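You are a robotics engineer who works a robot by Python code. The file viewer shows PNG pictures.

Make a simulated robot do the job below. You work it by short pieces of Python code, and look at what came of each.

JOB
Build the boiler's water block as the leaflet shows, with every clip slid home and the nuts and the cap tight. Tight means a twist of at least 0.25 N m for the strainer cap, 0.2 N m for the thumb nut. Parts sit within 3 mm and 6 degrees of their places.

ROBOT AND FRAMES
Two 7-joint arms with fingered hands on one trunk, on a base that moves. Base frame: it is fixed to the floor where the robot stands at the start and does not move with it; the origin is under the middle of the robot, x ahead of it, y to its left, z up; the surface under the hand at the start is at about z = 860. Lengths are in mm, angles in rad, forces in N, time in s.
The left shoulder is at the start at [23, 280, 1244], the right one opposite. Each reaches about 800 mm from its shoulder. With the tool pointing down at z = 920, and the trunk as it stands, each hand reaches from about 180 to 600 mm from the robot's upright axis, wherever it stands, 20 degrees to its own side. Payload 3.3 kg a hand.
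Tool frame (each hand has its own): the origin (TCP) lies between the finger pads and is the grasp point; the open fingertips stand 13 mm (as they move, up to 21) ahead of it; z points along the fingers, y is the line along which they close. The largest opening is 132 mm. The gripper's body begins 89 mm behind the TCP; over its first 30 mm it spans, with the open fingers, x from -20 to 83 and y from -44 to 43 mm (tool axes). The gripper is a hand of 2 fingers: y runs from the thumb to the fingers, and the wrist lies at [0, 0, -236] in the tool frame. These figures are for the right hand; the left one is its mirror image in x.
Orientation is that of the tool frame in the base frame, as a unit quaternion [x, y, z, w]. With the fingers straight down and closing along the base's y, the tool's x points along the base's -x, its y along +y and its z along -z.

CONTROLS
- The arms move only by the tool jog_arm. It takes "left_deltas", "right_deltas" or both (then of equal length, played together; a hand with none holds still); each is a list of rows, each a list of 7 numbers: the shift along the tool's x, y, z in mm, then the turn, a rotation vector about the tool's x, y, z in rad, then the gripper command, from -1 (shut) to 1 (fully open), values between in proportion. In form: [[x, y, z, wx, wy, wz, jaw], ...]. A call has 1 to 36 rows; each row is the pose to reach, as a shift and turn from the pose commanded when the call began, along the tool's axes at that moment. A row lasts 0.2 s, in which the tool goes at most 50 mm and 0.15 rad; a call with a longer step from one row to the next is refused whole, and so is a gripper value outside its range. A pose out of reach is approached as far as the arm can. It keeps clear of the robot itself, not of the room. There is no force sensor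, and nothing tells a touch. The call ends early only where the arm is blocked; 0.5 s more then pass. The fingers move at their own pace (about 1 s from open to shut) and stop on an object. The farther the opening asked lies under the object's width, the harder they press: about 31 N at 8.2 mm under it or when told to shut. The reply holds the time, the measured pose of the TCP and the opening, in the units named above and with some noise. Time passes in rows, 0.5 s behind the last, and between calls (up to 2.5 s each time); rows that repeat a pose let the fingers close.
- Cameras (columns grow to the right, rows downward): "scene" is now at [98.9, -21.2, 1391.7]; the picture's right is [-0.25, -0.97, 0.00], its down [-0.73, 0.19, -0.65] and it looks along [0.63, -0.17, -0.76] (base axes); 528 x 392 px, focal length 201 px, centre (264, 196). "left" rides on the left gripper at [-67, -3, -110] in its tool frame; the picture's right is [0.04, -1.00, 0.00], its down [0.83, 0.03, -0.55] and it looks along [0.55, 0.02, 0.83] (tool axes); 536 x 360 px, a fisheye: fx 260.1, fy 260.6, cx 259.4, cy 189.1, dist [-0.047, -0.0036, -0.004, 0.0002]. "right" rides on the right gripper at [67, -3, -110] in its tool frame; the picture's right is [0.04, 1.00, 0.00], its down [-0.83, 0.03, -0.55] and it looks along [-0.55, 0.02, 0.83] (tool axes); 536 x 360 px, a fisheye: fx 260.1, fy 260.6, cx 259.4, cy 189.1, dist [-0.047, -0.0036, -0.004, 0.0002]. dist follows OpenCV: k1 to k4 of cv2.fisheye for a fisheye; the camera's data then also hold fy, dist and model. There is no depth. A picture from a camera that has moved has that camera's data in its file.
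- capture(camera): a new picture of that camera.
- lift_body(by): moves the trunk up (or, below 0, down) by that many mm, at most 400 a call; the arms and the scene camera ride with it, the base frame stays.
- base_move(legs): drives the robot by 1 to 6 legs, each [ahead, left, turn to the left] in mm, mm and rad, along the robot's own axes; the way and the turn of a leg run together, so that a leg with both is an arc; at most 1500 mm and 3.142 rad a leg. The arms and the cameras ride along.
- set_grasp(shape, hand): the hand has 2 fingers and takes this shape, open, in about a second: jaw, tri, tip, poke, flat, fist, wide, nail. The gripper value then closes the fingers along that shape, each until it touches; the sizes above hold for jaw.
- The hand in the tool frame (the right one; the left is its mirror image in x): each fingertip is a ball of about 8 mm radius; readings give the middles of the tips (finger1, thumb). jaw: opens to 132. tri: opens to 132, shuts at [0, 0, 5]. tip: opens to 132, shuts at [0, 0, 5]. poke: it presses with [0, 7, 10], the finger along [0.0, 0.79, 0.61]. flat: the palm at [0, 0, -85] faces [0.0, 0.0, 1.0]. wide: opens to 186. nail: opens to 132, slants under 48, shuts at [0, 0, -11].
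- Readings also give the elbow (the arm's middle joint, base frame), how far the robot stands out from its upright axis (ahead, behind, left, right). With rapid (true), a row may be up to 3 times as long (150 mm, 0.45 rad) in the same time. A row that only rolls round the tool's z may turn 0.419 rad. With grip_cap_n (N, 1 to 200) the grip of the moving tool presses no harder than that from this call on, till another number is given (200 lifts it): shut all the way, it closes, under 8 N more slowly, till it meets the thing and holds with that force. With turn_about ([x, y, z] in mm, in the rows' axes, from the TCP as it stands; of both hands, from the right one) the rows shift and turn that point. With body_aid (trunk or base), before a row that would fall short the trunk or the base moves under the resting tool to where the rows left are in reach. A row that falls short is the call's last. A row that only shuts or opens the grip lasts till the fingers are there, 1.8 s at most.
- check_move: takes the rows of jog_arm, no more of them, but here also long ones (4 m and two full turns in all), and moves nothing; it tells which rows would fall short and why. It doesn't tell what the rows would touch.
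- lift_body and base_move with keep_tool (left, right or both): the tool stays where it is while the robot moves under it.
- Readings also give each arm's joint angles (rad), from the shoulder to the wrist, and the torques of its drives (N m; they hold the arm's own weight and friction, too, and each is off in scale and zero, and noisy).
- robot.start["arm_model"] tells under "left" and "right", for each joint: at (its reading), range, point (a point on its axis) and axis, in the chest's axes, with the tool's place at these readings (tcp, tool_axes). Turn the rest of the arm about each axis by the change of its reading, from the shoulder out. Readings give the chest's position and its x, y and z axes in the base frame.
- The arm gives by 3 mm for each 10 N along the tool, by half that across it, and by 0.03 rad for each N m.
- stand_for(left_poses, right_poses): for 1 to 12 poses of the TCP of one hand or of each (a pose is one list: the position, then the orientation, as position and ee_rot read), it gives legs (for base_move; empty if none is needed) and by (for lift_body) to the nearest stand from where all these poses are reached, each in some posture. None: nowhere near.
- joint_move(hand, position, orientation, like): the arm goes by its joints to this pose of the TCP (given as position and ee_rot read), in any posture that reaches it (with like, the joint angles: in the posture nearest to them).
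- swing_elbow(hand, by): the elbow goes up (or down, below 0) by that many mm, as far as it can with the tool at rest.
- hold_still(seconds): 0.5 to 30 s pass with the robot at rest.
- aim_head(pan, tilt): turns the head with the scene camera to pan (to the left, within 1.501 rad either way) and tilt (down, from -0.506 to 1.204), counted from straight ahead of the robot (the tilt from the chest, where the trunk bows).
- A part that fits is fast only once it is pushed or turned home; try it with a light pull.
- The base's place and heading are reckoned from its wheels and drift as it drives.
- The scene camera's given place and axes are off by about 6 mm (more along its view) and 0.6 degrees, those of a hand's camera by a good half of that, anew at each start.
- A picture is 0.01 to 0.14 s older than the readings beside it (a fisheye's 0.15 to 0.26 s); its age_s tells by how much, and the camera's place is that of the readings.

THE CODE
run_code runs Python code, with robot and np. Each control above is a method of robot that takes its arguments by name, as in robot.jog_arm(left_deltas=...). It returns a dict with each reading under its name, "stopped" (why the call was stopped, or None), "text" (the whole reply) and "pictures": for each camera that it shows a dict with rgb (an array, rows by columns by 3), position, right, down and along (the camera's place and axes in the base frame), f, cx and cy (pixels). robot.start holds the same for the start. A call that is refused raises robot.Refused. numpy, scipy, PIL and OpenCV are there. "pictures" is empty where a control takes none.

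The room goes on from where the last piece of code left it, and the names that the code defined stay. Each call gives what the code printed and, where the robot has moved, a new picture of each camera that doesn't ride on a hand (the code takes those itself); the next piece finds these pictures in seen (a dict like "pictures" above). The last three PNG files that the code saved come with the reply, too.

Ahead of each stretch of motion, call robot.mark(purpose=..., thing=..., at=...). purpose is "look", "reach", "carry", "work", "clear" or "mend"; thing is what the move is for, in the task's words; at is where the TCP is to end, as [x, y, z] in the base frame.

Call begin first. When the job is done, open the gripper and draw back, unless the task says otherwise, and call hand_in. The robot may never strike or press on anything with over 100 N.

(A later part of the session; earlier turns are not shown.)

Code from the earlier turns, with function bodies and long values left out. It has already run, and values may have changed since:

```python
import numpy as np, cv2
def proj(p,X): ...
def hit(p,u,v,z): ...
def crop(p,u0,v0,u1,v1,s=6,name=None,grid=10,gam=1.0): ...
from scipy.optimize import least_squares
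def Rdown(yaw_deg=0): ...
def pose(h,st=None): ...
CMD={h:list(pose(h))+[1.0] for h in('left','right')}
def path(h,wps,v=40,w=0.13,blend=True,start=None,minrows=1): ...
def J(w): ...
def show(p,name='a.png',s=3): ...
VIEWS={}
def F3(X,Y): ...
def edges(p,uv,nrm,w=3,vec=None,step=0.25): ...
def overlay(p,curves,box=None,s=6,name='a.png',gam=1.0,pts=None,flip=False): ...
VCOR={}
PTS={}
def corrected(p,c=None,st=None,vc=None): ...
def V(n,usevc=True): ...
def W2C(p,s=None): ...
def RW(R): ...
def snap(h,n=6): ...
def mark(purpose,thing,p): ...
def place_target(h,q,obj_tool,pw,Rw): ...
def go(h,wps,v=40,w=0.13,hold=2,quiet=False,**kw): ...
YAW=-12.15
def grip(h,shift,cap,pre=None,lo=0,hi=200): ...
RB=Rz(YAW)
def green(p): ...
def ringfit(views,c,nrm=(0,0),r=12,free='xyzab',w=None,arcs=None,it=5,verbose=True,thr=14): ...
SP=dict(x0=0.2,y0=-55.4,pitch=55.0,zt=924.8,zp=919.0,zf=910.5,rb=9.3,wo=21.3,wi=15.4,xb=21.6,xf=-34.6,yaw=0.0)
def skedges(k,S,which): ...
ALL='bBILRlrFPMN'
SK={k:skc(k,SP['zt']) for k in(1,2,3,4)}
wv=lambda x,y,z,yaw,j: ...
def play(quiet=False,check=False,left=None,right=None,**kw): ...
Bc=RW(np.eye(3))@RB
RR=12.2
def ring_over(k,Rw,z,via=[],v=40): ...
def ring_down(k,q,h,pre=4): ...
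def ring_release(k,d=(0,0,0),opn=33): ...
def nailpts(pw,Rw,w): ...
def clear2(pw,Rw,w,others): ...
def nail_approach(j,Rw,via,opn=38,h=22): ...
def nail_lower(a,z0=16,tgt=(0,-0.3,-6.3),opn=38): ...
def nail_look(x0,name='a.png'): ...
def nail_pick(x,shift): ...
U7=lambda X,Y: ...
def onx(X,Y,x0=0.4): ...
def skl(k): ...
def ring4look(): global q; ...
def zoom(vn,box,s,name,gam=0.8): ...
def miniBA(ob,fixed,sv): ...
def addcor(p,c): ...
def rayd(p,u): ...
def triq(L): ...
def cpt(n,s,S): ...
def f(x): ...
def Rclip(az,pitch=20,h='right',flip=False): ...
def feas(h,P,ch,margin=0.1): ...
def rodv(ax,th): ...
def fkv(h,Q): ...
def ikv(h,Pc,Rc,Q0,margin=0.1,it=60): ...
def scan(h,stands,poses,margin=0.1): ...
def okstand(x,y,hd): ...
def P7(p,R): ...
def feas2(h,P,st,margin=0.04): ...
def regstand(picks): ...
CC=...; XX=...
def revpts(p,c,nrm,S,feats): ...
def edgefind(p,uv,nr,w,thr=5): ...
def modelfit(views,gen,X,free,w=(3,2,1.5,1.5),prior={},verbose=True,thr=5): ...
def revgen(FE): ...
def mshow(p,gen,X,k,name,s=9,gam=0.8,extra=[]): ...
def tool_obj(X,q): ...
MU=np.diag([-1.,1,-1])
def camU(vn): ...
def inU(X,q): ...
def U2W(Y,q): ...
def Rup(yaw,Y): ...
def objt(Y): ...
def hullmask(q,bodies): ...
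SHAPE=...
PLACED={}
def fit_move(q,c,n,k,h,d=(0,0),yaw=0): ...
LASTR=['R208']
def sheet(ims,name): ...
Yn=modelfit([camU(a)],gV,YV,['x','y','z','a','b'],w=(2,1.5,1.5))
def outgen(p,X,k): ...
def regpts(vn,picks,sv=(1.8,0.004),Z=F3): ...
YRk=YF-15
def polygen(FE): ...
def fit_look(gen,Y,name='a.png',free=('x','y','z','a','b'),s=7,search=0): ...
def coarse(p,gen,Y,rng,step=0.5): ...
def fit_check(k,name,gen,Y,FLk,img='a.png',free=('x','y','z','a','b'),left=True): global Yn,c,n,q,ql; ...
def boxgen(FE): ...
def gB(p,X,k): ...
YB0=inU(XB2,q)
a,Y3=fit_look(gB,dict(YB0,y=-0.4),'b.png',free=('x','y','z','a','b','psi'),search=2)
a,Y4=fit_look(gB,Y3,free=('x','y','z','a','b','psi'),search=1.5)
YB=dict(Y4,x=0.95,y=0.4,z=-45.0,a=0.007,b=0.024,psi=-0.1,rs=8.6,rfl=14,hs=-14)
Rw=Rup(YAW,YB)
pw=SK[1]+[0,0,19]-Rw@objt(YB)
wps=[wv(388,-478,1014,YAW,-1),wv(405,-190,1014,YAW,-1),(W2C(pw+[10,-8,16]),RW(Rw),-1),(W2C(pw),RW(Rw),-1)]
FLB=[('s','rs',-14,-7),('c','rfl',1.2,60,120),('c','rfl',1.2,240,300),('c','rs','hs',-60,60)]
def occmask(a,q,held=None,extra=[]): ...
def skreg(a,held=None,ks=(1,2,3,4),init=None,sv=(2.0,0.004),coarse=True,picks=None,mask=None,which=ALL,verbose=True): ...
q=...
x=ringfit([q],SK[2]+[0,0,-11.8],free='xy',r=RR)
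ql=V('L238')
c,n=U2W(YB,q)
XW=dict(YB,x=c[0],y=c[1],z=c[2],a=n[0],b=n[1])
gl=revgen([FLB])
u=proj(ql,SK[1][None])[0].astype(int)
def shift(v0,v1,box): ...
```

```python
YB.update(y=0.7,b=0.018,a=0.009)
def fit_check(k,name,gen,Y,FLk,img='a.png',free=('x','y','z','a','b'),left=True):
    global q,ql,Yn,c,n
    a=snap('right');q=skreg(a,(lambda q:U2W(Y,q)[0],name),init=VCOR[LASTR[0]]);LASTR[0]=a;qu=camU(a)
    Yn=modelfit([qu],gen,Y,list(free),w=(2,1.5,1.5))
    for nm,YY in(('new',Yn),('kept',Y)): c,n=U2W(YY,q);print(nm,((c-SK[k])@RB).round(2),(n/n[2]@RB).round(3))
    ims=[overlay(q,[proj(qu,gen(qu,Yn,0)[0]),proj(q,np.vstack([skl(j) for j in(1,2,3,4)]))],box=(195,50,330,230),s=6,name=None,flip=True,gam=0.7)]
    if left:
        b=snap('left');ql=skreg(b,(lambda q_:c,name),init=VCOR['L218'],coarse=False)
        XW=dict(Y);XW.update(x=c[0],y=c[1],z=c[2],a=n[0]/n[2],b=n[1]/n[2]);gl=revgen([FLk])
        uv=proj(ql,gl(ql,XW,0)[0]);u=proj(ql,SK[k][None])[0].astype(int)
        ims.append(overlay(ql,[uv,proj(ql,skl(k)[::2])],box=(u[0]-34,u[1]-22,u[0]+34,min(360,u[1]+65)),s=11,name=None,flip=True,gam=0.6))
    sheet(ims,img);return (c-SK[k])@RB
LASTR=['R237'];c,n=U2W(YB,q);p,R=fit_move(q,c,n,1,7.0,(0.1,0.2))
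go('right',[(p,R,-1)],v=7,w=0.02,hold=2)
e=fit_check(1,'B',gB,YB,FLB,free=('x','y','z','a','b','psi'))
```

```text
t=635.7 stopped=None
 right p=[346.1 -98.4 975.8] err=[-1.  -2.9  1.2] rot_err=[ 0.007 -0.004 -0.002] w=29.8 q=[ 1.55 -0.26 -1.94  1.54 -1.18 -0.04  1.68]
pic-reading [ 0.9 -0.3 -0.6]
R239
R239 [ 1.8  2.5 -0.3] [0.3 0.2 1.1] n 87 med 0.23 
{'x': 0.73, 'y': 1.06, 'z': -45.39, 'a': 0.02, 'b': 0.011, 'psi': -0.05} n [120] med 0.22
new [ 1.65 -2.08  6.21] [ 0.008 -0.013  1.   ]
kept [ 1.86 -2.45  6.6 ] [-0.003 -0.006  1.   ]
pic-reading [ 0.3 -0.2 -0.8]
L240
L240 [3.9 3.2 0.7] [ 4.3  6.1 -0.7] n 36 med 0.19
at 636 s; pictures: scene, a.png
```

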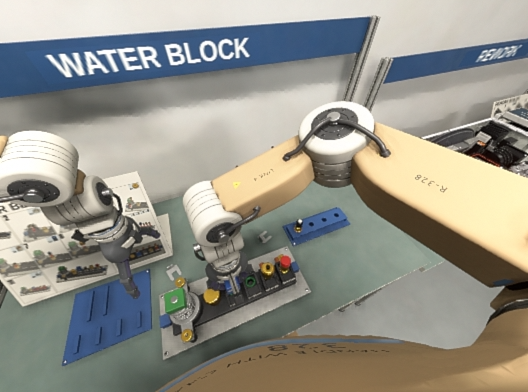

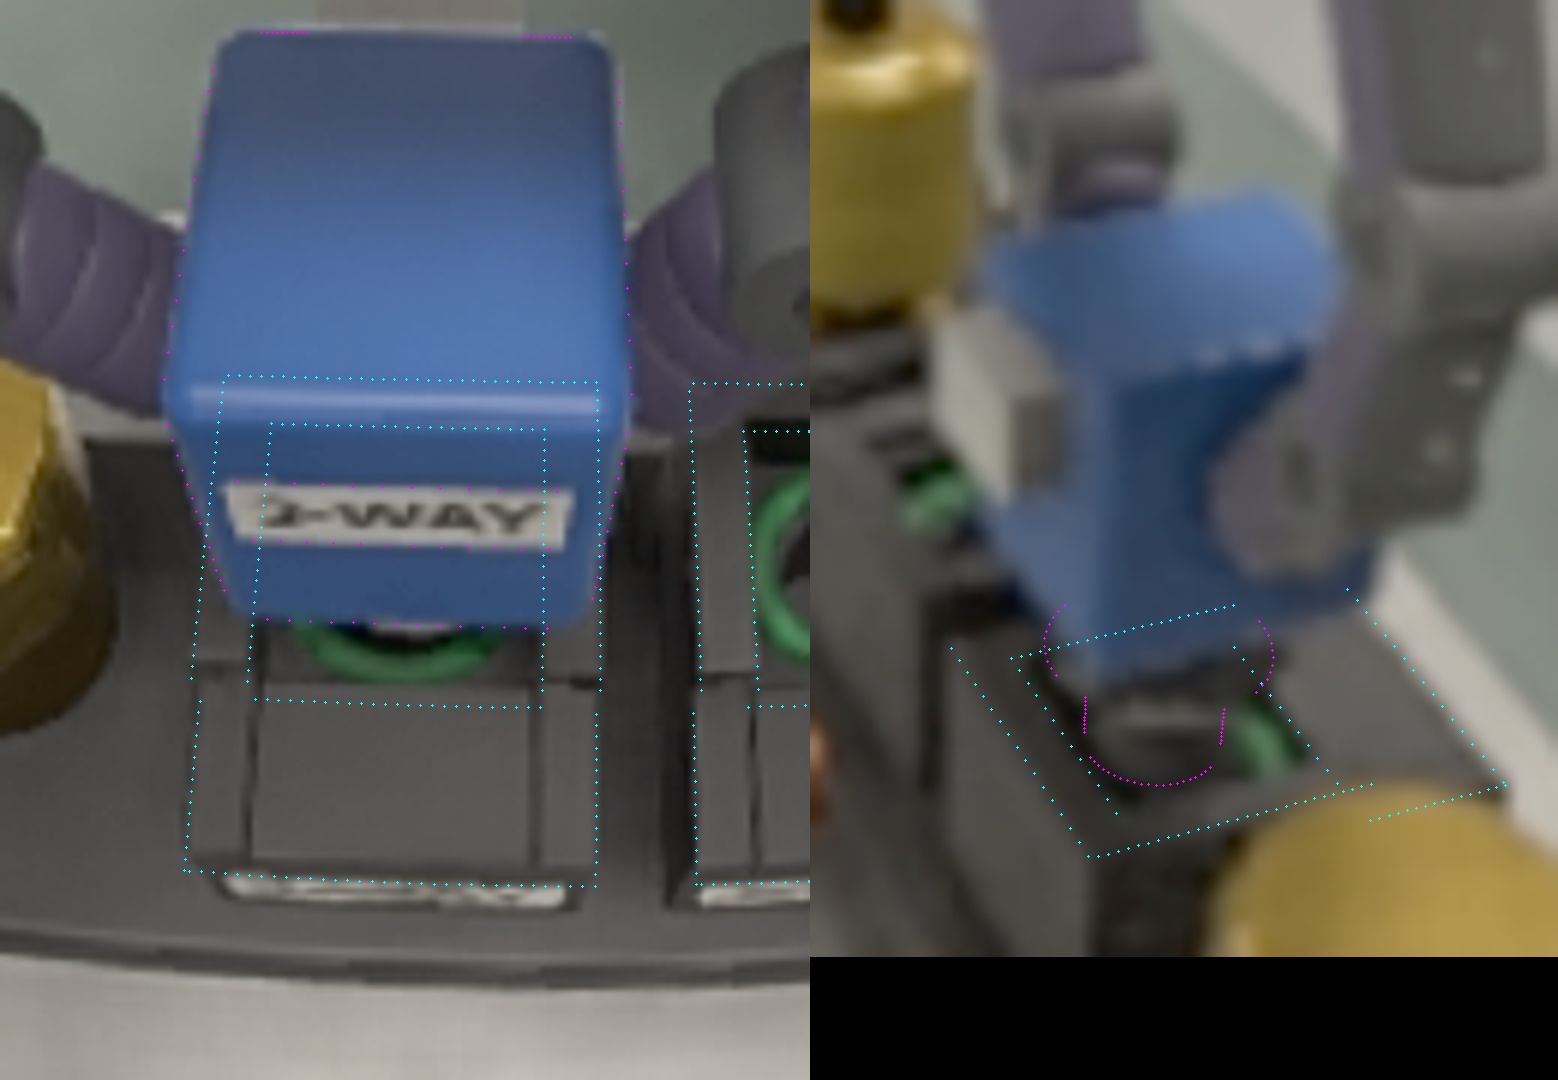

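```python
def ppatch(q,c,half,res):
    g=np.arange(-half,half+1e-6,res);A,B=np.meshgrid(g,g,indexing='ij');P=c+np.c_[A.ravel(),B.ravel(),np.zeros(A.size)]@RB.T
    uv=proj(q,P).astype(np.float32).reshape(len(g),len(g),2);im=cv2.remap(np.sqrt(q['rgb'].astype(np.float32)),uv[...,0],uv[...,1],cv2.INTER_CUBIC)
    return im,uv
def track(ref,a,pts,init=None,search=5,thr=0.75,sv=(2.5,0.004),half=6,verbose=True,res=0.25):
    p=VIEWS[a];x=np.array(init if init is not None else np.zeros(6),float);qr_=V(ref)
    for it in range(2):
        q=corrected(p,vc=x);X=[];U=[];S=[]
        for c in pts:
            T,uv0=ppatch(qr_,c,half,res);I,uv=ppatch(q,c,half+search,res)
            if uv0.min()<2 or uv0[...,0].max()>533 or uv0[...,1].max()>357: continue
            M=cv2.matchTemplate(I,T,cv2.TM_CCOEFF_NORMED);i,j=np.unravel_index(M.argmax(),M.shape)
            if M[i,j]<thr or min(i,j)==0 or max(i,j)==M.shape[0]-1: continue
            sub=lambda a,b,c_:0.5*(a-c_)/(a-2*b+c_);d=np.array([i+sub(*M[i-1:i+2,j]),j+sub(*M[i,j-1:j+2])])*res-search
            X.append(c);U.append(proj(q,(c+RB@np.r_[d,0])[None])[0]);S.append(M[i,j])
        X=np.array(X);U=np.array(U);rob=lambda r:np.sign(r)*np.sqrt(2*(np.sqrt(1+r*r)-1))
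        x=least_squares(lambda x:np.r_[rob(((proj(corrected(p,vc=x),X)-U)/0.3).ravel()),x/np.repeat(sv,3)],x,x_scale=[1,1,1,.003,.003,.003]).x;search=2
    VCOR[a]=x;q=V(a)
    if verbose: print(a,x[:3].round(1),(x[3:]*1e3).round(1),'n',len(X),np.linalg.norm(proj(q,X)-U,axis=1).round(1))
    return q
sp=lambda k,x,y,h:SK[k]+RB@np.array([x,y,h],float)
TP1=[sp(1,-16,18,-3),sp(1,-16,-18,-3),sp(1,-35.8,18,-6.3),sp(1,-35.8,-18,-6.3),sp(2,-35.8,18,-6.3),sp(2,-35.8,-18,-6.3),sp(2,-16,18,-3),sp(2,-16,-18,-3),sp(2,-8,8,-11.8),sp(2,-8,-8,-11.8),sp(3,-35.8,18,-6.3),sp(3,-35.8,-18,-6.3),PTS['studN'],PTS['scrNR'],PTS['trayFR']]
q=track('R237','R239',TP1,init=VCOR['R237'])
for nm,YY in(('new',Yn),('kept',YB)): c,n=U2W(YY,q);print(nm,((c-SK[1])@RB).round(2),(n/n[2]@RB).round(3))
x=ringfit([q],SK[1]+[0,0,-11.8],free='xy',r=RR,arcs=[[(130,210)]]);print(((x[:3]-SK[1])@RB).round(2))
x=ringfit([q],SK[2]+[0,0,-11.8],free='xy',r=RR);print(((x[:3]-SK[2])@RB).round(2))
overlay(q,[proj(q,np.vstack([skl(j) for j in(1,2,3,4)]))],box=(100,60,320,190),s=7,name='a.png',flip=True,gam=0.6)
```

```text
R239 [ 0.1  3.5 -0.4] [-2.5  0.7  0.5] n 15 [0.1 0.1 0.5 0.4 0.1 0.1 0.5 0.1 0.1 0.1 0.1 0.1 0.3 0.1 0.3]
new [-0.17 -1.98  6.06] [ 0.007 -0.01   1.   ]
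kept [ 0.05 -2.35  6.45] [-0.003 -0.003  1.   ]
ring [348.17 -91.4  911.85  12.2 ] [0. 0.] tilt 0.0 n [13] med 0.2
[  0.39   0.3  -11.8 ]
ring [ 337.79 -144.73  911.85   12.2 ] [0. 0.] tilt 0.0 n [60] med 0.08
[  1.46   0.18 -11.8 ]
at 636 s; pictures: a.png
```

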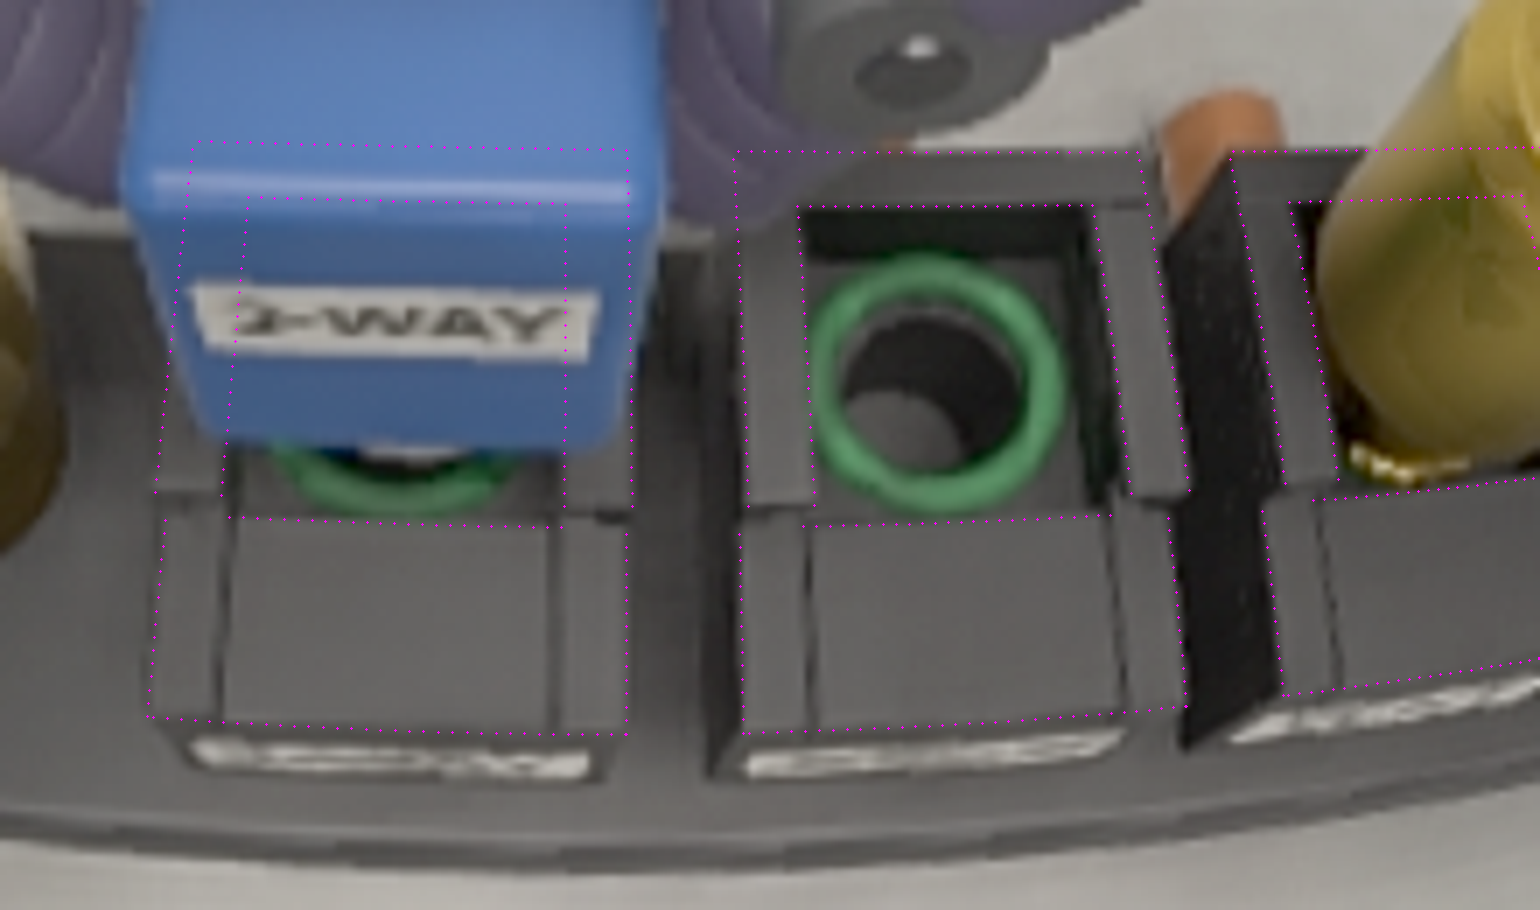

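```python
def tcheck(k,gen,Y,TP,ref,free,img='a.png'):
    global q,Yn,c,n
    a=snap('right');q=track(ref,a,TP,init=VCOR[LASTR[0]]);LASTR[0]=a;qu=camU(a)
    Yn=modelfit([qu],gen,Y,list(free),w=(2,1.5,1.5))
    for nm,YY in(('new',Yn),('kept',Y)): c,n=U2W(YY,q);print(nm,((c-SK[k])@RB).round(2),(n/n[2]@RB).round(3))
    if img:
        b=snap('left');ql=dict(V('L218'));ql['rgb']=VIEWS[b]['rgb'];u=proj(ql,SK[k][None])[0].astype(int)
        sheet([overlay(q,[proj(qu,gen(qu,Yn,0)[0]),proj(q,np.vstack([skl(j) for j in(1,2,3,4)]))],box=(195,50,330,230),s=6,name=None,flip=True,gam=0.7),crop(ql,u[0]-34,u[1]-22,u[0]+34,min(360,u[1]+65),s=11,gam=0.6,grid=0).rotate(180)],img)
    return (c-SK[k])@RB
LASTR=['R239'];FB=('x','y','z','a','b','psi')
p1,R1,_=CMD['right'];p1=p1+Bc@[0.1,2.4,0]
play(right=[[p1,R1,-1],[p1-[0,0,1],R1,-1]]+[[p1-[0,0,2.5],R1,-1]]*3)
e=tcheck(1,gB,YB,TP1,'R237',FB,'b.png')
if np.hypot(e[0]-0.1,e[1])<0.9:
    play(right=[[p1-[0,0,z],R1,-1] for z in(4.5,7,9.5,11.5,11.5,11.5)])
    e=tcheck(1,gB,YB,TP1,'R237',FB,'c.png')
    if e[2]<-3.3:
        mark('work','3-way valve (blue box)',p1-[0,0,20])
        play(right=[[p1-[0,0,z],R1,-1] for z in(14,16.5,18.5,20.5,20.5,20.5)])
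        e=tcheck(1,gB,YB,TP1,'R237',FB,'d.png')
```

```text
t=636.8 stopped=None
 right p=[346.9 -94.2 971.3] err=[-0.8 -1.1 -0.8] rot_err=[ 0.007 -0.004 -0.002] w=29.8 q=[ 1.54 -0.27 -1.95  1.53 -1.18 -0.03  1.68]
pic-reading [ 0.5 -0.7  0.4]
R241
R241 [-0.1  1.8  0.9] [-0.2 -0.2 -0.6] n 14 [0.2 0.1 0.6 0.2 0.1 0.1 0.5 0.1 0.4 0.2 0.2 0.2 0.3 0.2]
{'x': 0.77, 'y': 1.1, 'z': -45.45, 'a': 0.019, 'b': 0.01, 'psi': -0.05} n [119] med 0.22
new [-0.24  0.63  3.33] [ 0.007 -0.012  1.   ]
kept [-0.07  0.22  3.77] [-0.003 -0.004  1.   ]
pic-reading [ 0.4 -0.2 -0.8]
L242
t=638.1 stopped=None
 right p=[346.5 -93.3 963.6] err=[-1.2 -0.2  0.5] rot_err=[-0.001  0.001 -0.002] w=30.0 q=[ 1.52 -0.28 -1.96  1.5  -1.18 -0.04  1.66]
pic-reading [-0.3 -1.  -0.3]
R243
R243 [0.5 1.4 0.2] [0.7 0.4 0.8] n 12 [0.6 0.4 0.4 0.2 0.5 0.  0.3 0.4 0.3 0.1 0.3 0.2]
{'x': 1.26, 'y': 0.74, 'z': -45.09, 'a': 0.005, 'b': 0.019, 'psi': 0.33} n [119] med 0.15
new [-0.15  0.51 -5.06] [-0.005  0.002  1.   ]
kept [-0.46  0.47 -4.97] [-0.001  0.001  1.   ]
pic-reading [ 0.4 -0.1 -0.8]
L244
t=639.4 stopped=None
 right p=[347.7 -95.5 957.3] err=[ 0.  -2.4  3.2] rot_err=[-0.001  0.001 -0.002] w=29.8 q=[ 1.51 -0.28 -1.97  1.48 -1.17 -0.04  1.65]
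pic-reading [-0.2  0.6  1.3]
R245
R245 [0.4 2.8 0.5] [ 1.8  3.4 -0.2] n 12 [0.7 0.2 0.2 0.2 0.4 0.1 0.4 0.3 0.3 0.2 0.2 0.1]
{'x': 1.29, 'y': 0.96, 'z': -44.83, 'a': 0.008, 'b': 0.004, 'psi': 0.64} n [120] med 0.18
new [  0.63   0.91 -10.22] [ 0.    -0.013  1.   ]
kept [  0.29   0.65 -10.41] [0.001 0.001 1.   ]
pic-reading [ 0.4 -0.1 -0.8]
L246
at 639 s; pictures: scene, b.png, c.png, d.png
```

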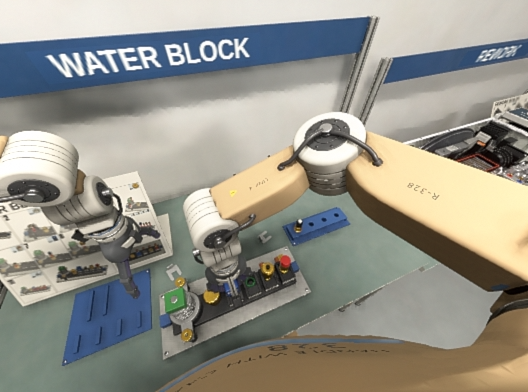

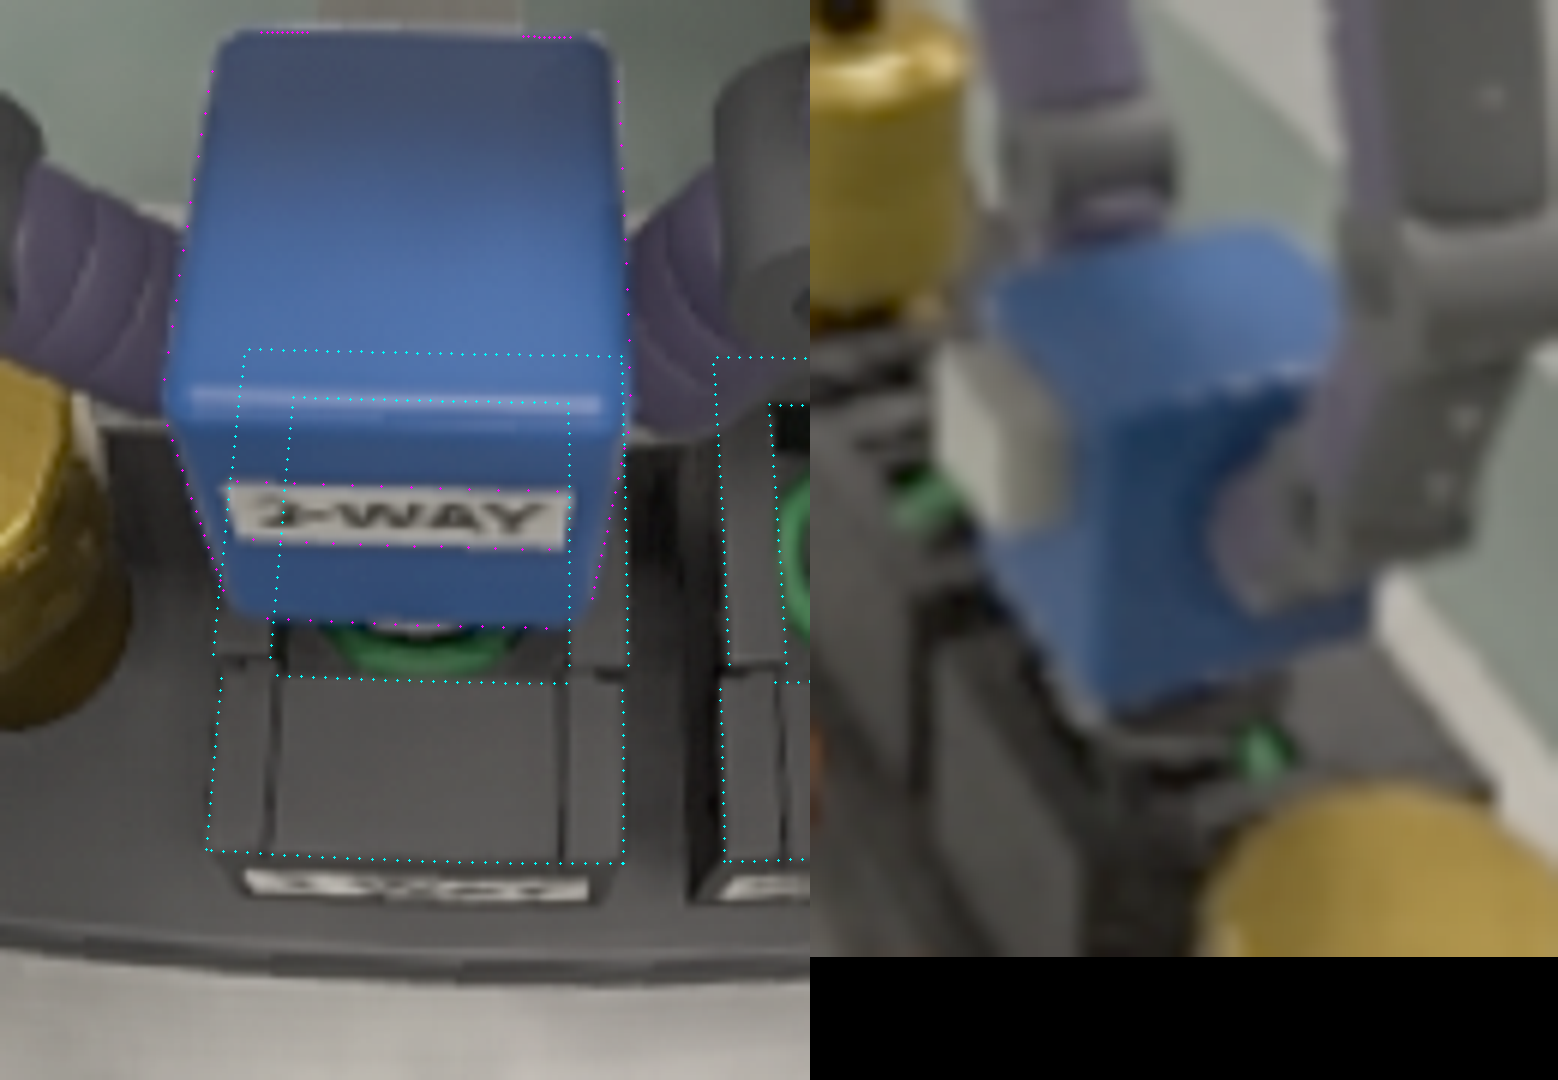

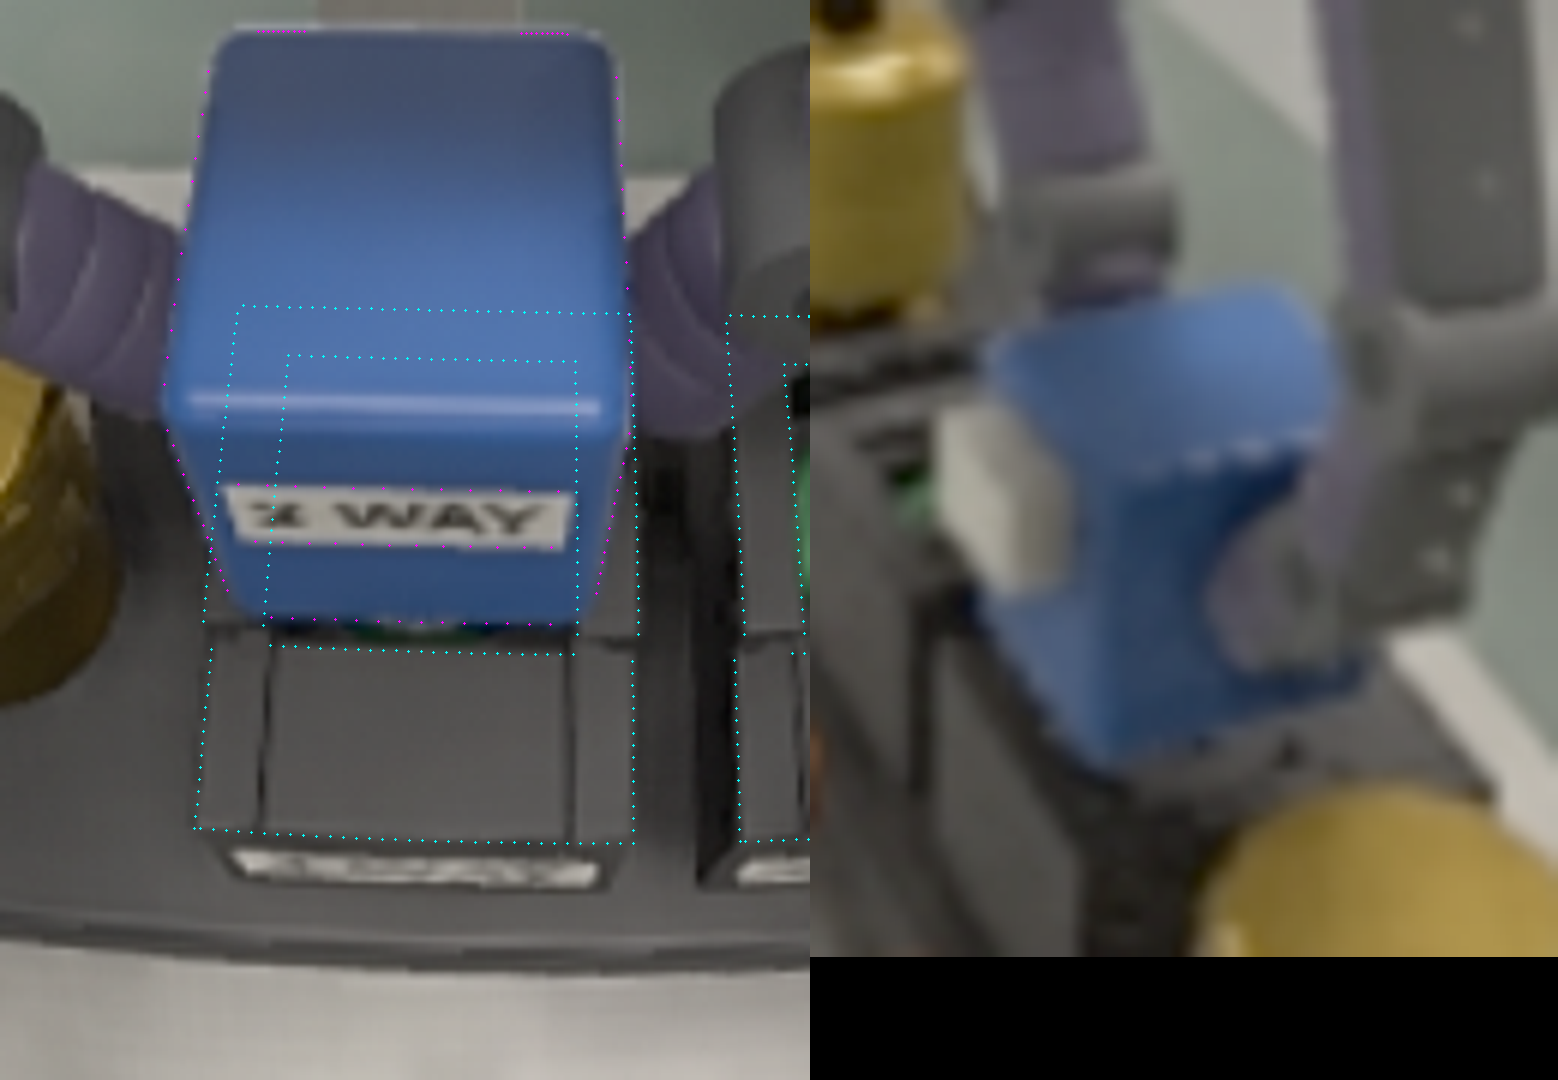

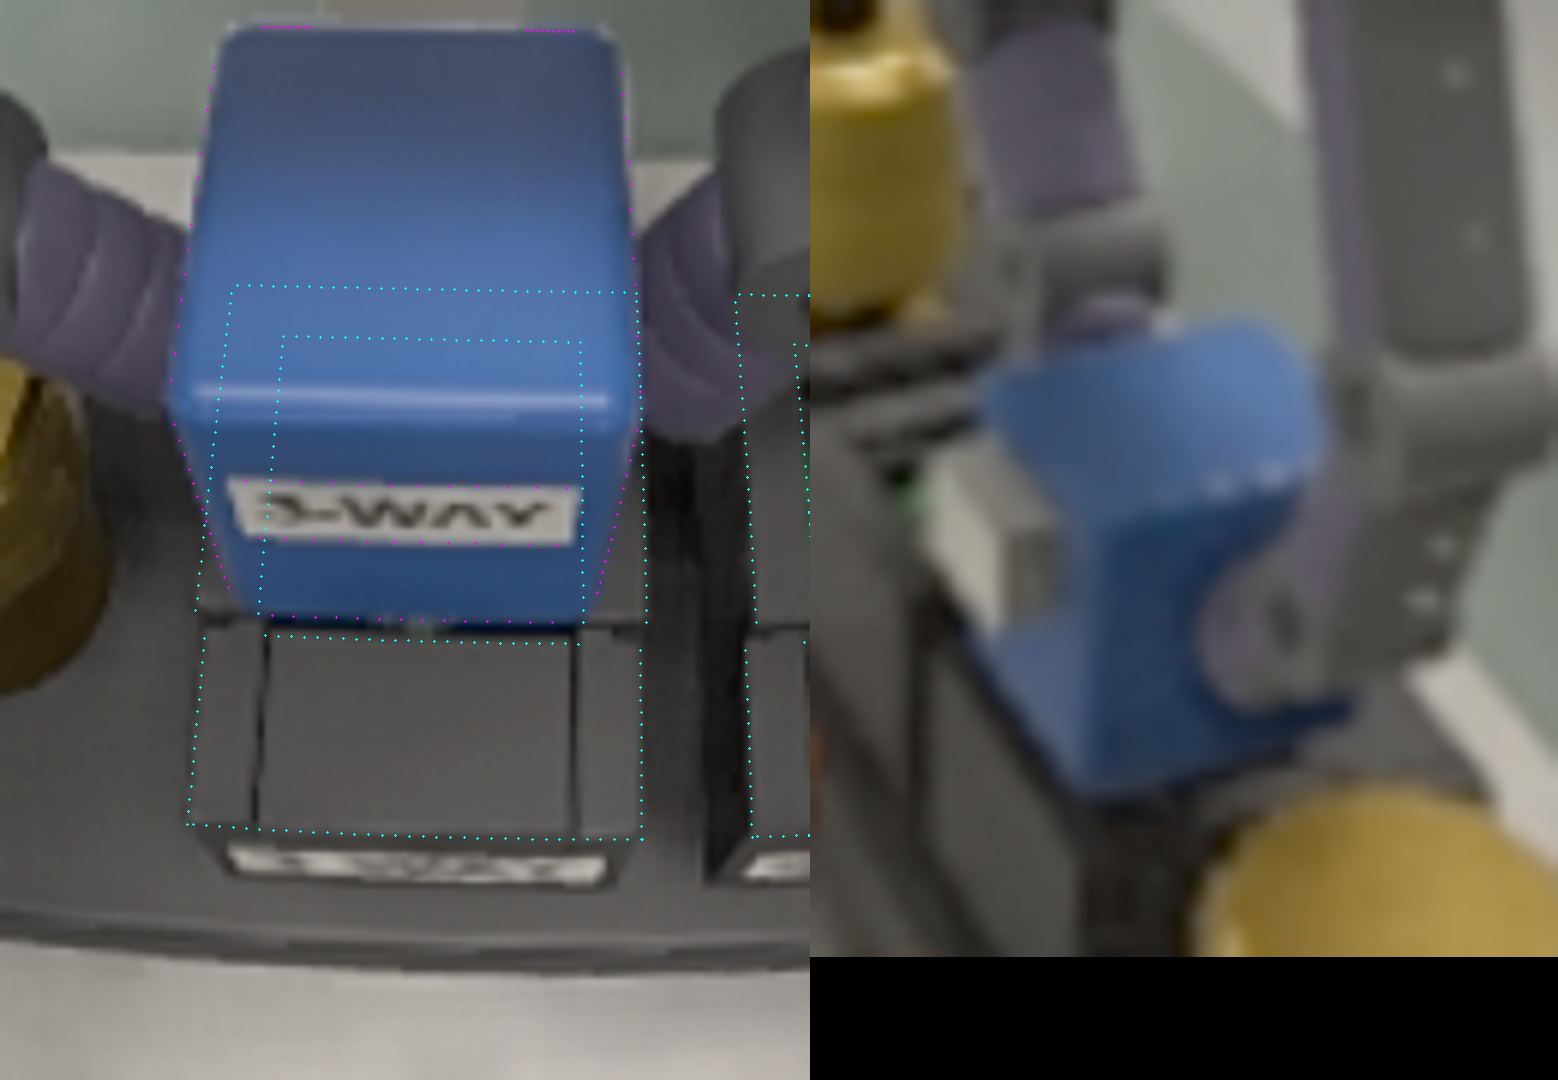

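```python
c=XX['Stop'];XS_=dict(x=c[0],y=c[1],z=885.5,a=0,b=0,r=12.5,h0=22,h1=46,rt=7,ht0=46,ht=54.5,rf=14,hf0=1.2)
S1=[('c','rt','ht',0,354),('c','r','h1',100,130),('c','r','h1',230,260),('c','r','h1',-90,90),('s','r',27,'h1'),('c','rt','h1',-70,70)]
S2=S1+[('c','rf','hf0',-70,70)]
g=revgen([S1,S1,S2,S2,S2]);vs=[V('R219'),V('R220'),V('R233'),V('R234'),CC['R73']]
XS_=modelfit(vs,g,XS_,['x','y','r','h1','rt','ht','rf'],w=(3,2,1.5,1.5));print((np.array([XS_['x'],XS_['y'],0])@RB).round(1))
mark('clear','3-way valve (blue box)',p1+[0,0,20])
play(right=[[p1-[0,0,17.5],R1,-1],[p1-[0,0,17],R1,J(44)],[p1-[0,0,17],R1,J(44)]])
PLACED['B']=1
p1,R1,_=CMD['right'];pw=np.array([XS_['x'],XS_['y'],885.5+42]);Rw=Rdown(YRk)
mark('reach','sensor',W2C(pw))
wps=[(p1+[0,0,36],R1,J(44)),wv(395,-135,1005,YAW+8,J(44)),(W2C(pw+[0,30,70]),RW(Rdown(YRk-8)),J(42)),(W2C(pw+[0,0,36]),RW(Rw),J(42))]
play(right=path('right',wps+[(W2C(pw),RW(Rw),J(42))]),check=True)
go('right',wps,v=42,w=0.14,hold=3)
a=snap('right');q=V(a);show(q,'a.png');aS=a
```

```text
{'x': 405.67, 'y': -390.51, 'r': 11.78, 'h1': 47.24, 'rt': 5.93, 'ht': 54.92, 'rf': 13.39} n [146, 145, 169, 169, 171] med 0.28
[ 478.8 -296.4    0. ]
t=640.7 stopped=None
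 right p=[346.7 -95.7 958.3] err=[-1.  -2.6  0.7] rot_err=[0.003 0.    0.002] w=45.1 q=[ 1.51 -0.28 -1.97  1.49 -1.16 -0.05  1.65]
every row is in reach
right fingertips at the last pose, as now bent (base frame): [[379.0, -378.0, 923.0], [433.0, -406.0, 924.0]]
t=644.6 stopped=None
 right p=[ 405.9 -391.5  964.1] err=[-0.2 -0.8  0.6] rot_err=[-0.003  0.001 -0.001] w=44.3 q=[ 1.66  0.35 -2.23  1.41 -0.96  0.18 -0.35]
pic-reading [-1.5 -0.5 -0.3]
R247
at 645 s; pictures: scene, a.png
```

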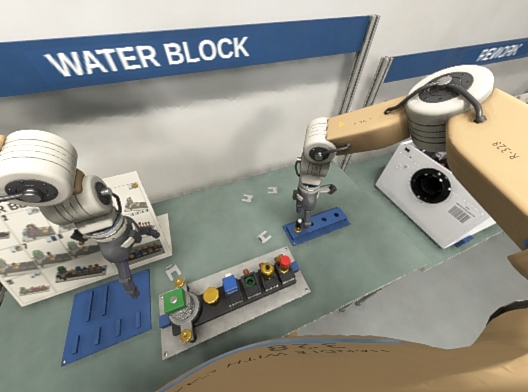

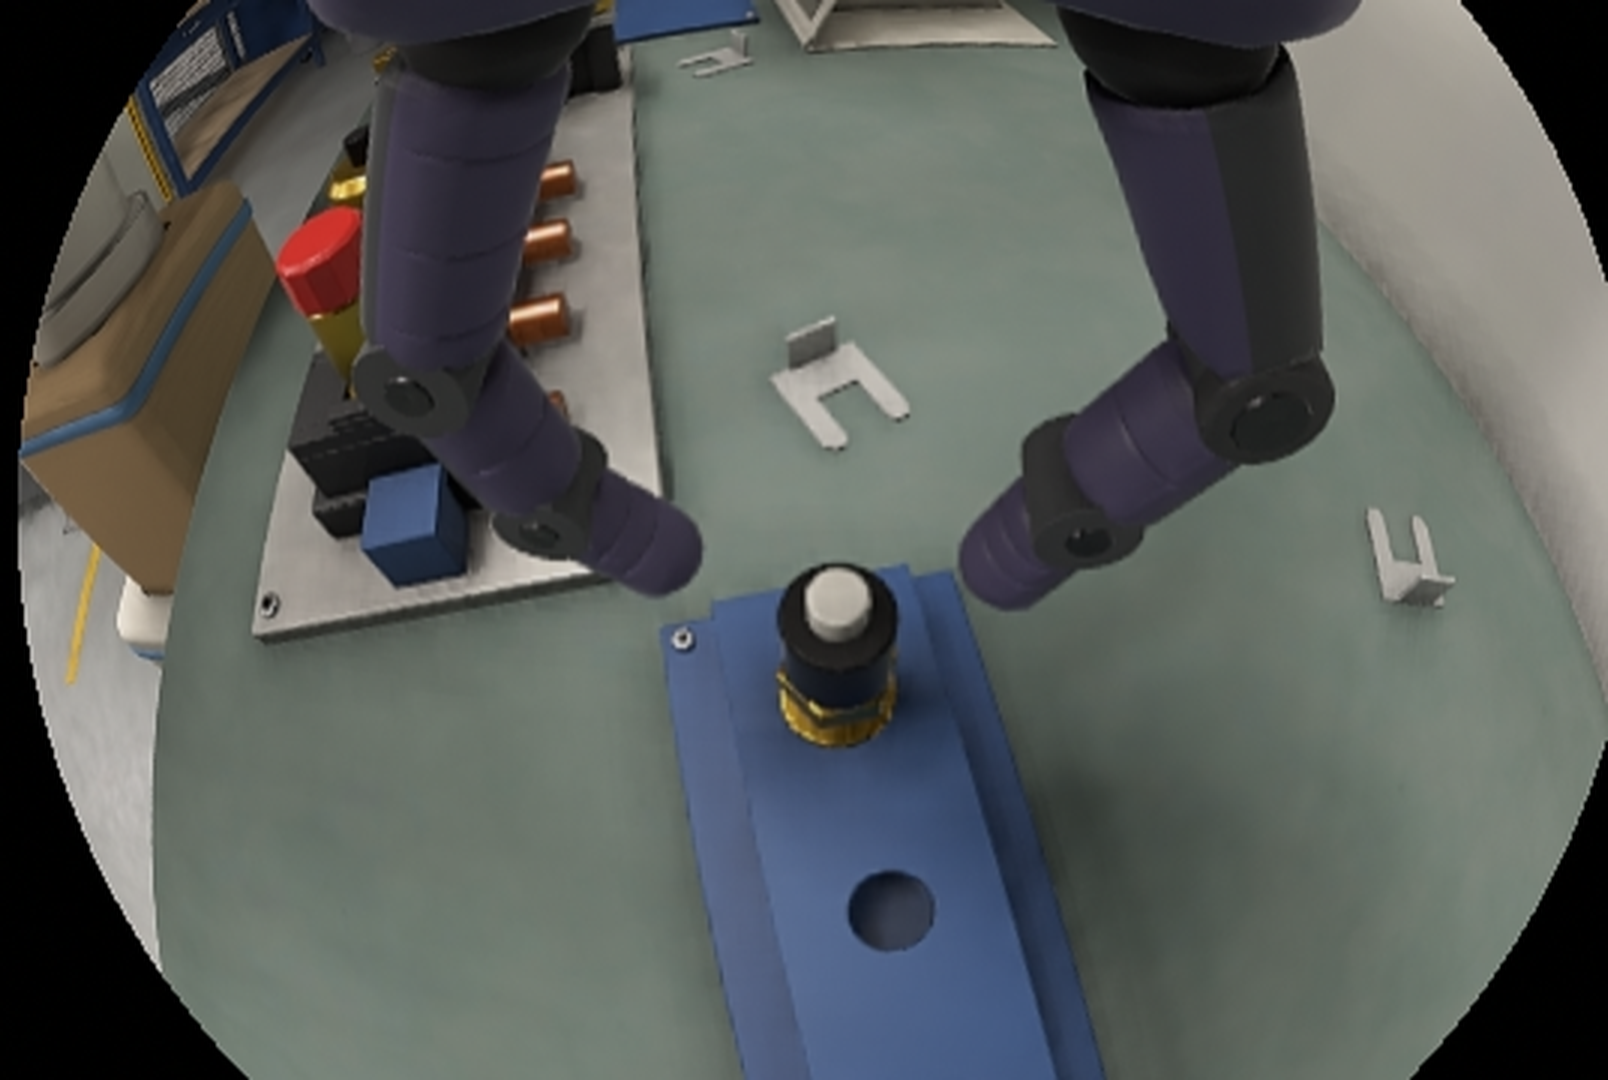

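```python
q=regpts(aS,dict(scrNR=(269,603),k_rackFL=(683,638),k_rtNL=(713,601),k_rtFL=(907,565),k_rbFL=(952,573),k_Stop=(838,596),hR=(891,910)))
FS=[('c','rt','ht',90,270),('c','rt','h1',-70,70),('c','r','h1',70,290),('s','r',30,'h1'),('c','rf','hf0',-60,60)];gS=revgen([FS]);XS_['rf']=14
XS_=modelfit([q],gS,XS_,['x','y','r','rt','hf0'],w=(3,2,1.5,1.5))
for hh in(20,22,24): dd=(np.array([hit(q,*F3(*u),885.5+hh) for u in[(822,712),(779,672),(884,700)]])-[XS_['x'],XS_['y'],0])@RB;print(hh,np.hypot(dd[:,0],dd[:,1]).round(1),np.degrees(np.arctan2(dd[:,1],dd[:,0])).round())
p,R=place_target('right',q,[0,-0.3,41],[XS_['x'],XS_['y'],885.5],Rdown(YRk))
go('right',[(p,R,J(42))],v=14,hold=2)
a,Y=fit_look(gS,dict(XS_,x=0,y=-0.3,z=-41,a=0,b=0),free=('x','y','z'),search=3.5,s=9);Y2=modelfit([camU(a)],gS,Y,['x','y','z','a','b'],w=(1.5,1.5));show(V(a),'b.png');aS2=a
```

```text
R247 [-0.9 -0.3 -0.8] [ 1.9 -1.   3.1] [0.8 0.1 1.1 0.5 1.3 0.8 0.2]
{'x': 405.49, 'y': -390.62, 'r': 11.71, 'rt': 5.92, 'hf0': 1.59} n [133] med 0.22
20 [11.5 13.3 13.2] [-120.  173.  -51.]
22 [12.1 13.2 13.6] [-119.  177.  -54.]
24 [12.8 13.2 14. ] [-118. -180.  -56.]
t=646.1 stopped=None
 right p=[ 406.4 -388.9  927.8] err=[-1.1  0.8  1. ] rot_err=[-0.001  0.001  0.004] w=44.3 q=[ 1.56  0.32 -2.22  1.3  -0.94  0.15 -0.4 ]
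pic-reading [ 1.2 -2.8  0.5]
R248
{'x': -0.44, 'y': 1.11, 'z': -41.58} n [132] med 0.27
{'x': -0.28, 'y': 0.51, 'z': -41.86, 'a': 0.001, 'b': 0.013} n [133] med 0.21
at 646 s; pictures: scene, a.png, b.png
```

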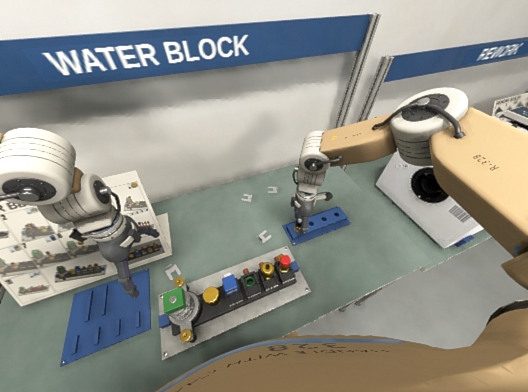

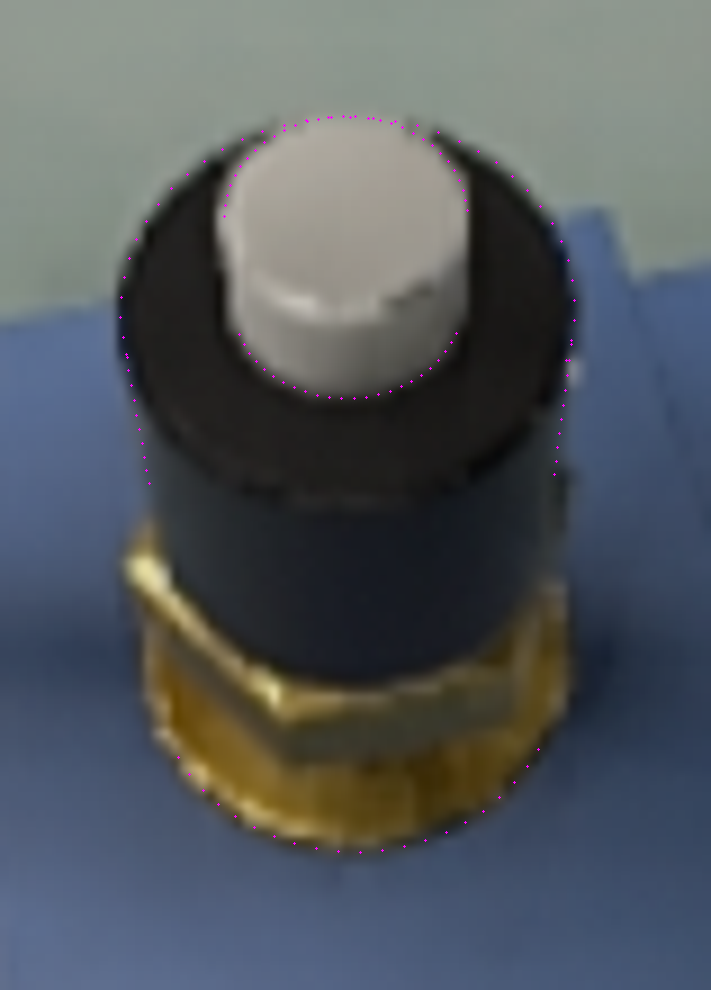

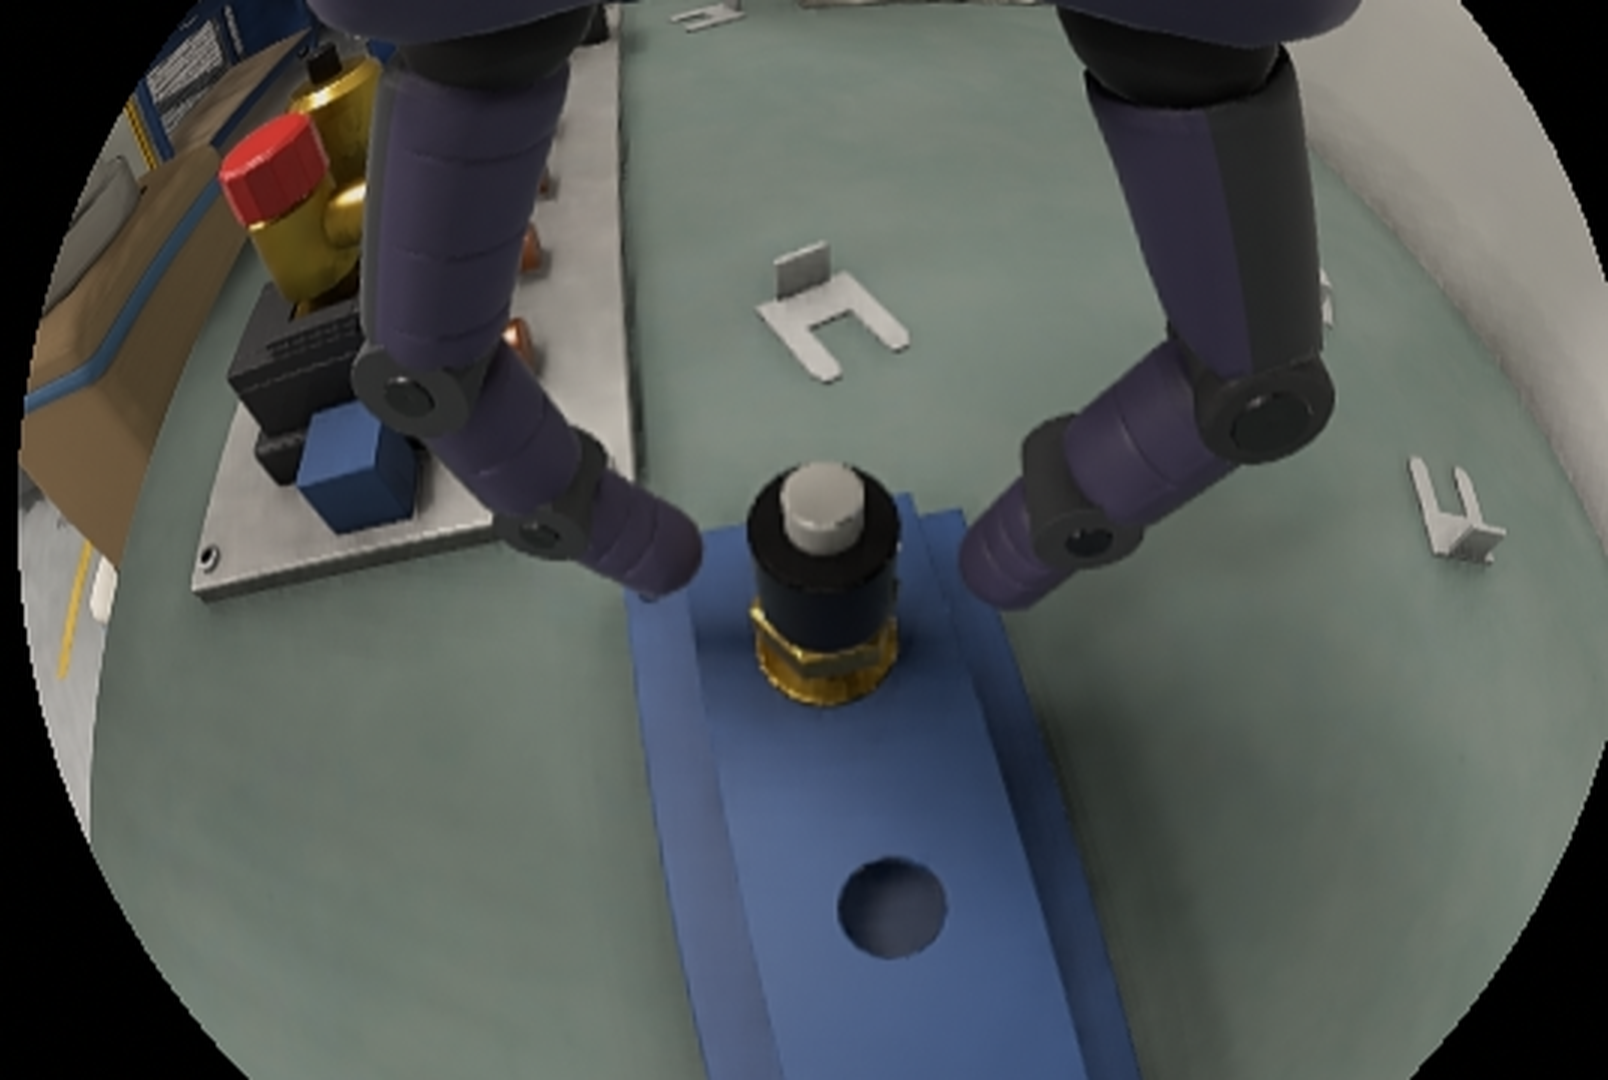

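```python
import inspect
print(CMD)
print(pose('right'), pose('left'))
print(YRk, Y, Y2)
```

```text
{'left': [array([ 484.4,   54.9, 1041.7]), array([[-0.533, -0.846, -0.004],
       [-0.846,  0.533, -0.005],
       [ 0.006,  0.001, -1.   ]]), 1], 'right': [array([ 407.509, -389.658,  926.758]), array([[-0.461, -0.887, -0.001],
       [-0.887,  0.461,  0.   ],
       [ 0.   ,  0.001, -1.   ]]), -0.36363636363636365]}
(array([ 406.4, -388.9,  927.8]), array([[-0.458, -0.889, -0.002],
       [-0.889,  0.458, -0.001],
       [ 0.002,  0.001, -1.   ]])) (array([ 484. ,   54.3, 1040.7]), array([[-0.534, -0.846, -0.004],
       [-0.846,  0.534, -0.005],
       [ 0.006,  0.001, -1.   ]]))
62.849999999999994 {'x': np.float64(-0.44064071470873073), 'y': np.float64(1.113715667699621), 'z': np.float64(-41.578245881870096), 'a': 0, 'b': 0, 'r': np.float64(11.708665698671892), 'h0': 22, 'h1': np.float64(47.24156367685527), 'rt': np.float64(5.922881668886904), 'ht0': 46, 'ht': np.float64(54.918026823988974), 'rf': 14, 'hf0': np.float64(1.5907858623789985)} {'x': np.float64(-0.2839701224042304), 'y': np.float64(0.5077694255882398), 'z': np.float64(-41.86464709253409), 'a': np.float64(0.0011273139078145636), 'b': np.float64(0.013458443548461908), 'r': np.float64(11.708665698671892), 'h0': 22, 'h1': np.float64(47.24156367685527), 'rt': np.float64(5.922881668886904), 'ht0': 46, 'ht': np.float64(54.918026823988974), 'rf': 14, 'hf0': np.float64(1.5907858623789985)}
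at 646 s; pictures: none, as the robot has not moved
```

```python
print(MU)
mark('work','pressure sensor',CMD['right'][0]) if False else None
mark('reach','pressure sensor',CMD['right'][0])
p1=grip('right',[0.3,0.8,0],25,lo=15,hi=28)
a,Y3=fit_look(gS,Y2,'a.png',free=('x','y','z','a','b'))
print(Y3)
```

```text
[[-1.  0.  0.]
 [ 0.  1.  0.]
 [ 0.  0. -1.]]
t=648.2 stopped=None
 right p=[ 406.8 -391.3  926.8] err=[ 0.1 -1.7  0. ] rot_err=[-0.003  0.     0.004] w=22.0 q=[ 1.56  0.32 -2.22  1.31 -0.94  0.15 -0.4 ]
[[0.1, 17.5, 4.2], [0.1, -16.2, 3.5]]
pic-reading [-0.5 -0.3  0.4]
R249
{'x': -1.24, 'y': 0.92, 'z': -40.96, 'a': -0.013, 'b': 0.007} n [132] med 0.27
{'x': np.float64(-1.2420293248959904), 'y': np.float64(0.9199469594700324), 'z': np.float64(-40.957107161213), 'a': np.float64(-0.013187993600199033), 'b': np.float64(0.006847470150359717), 'r': np.float64(11.708665698671892), 'h0': 22, 'h1': np.float64(47.24156367685527), 'rt': np.float64(5.922881668886904), 'ht0': 46, 'ht': np.float64(54.918026823988974), 'rf': 14, 'hf0': np.float64(1.5907858623789985)}
at 648 s; pictures: scene, a.png
```

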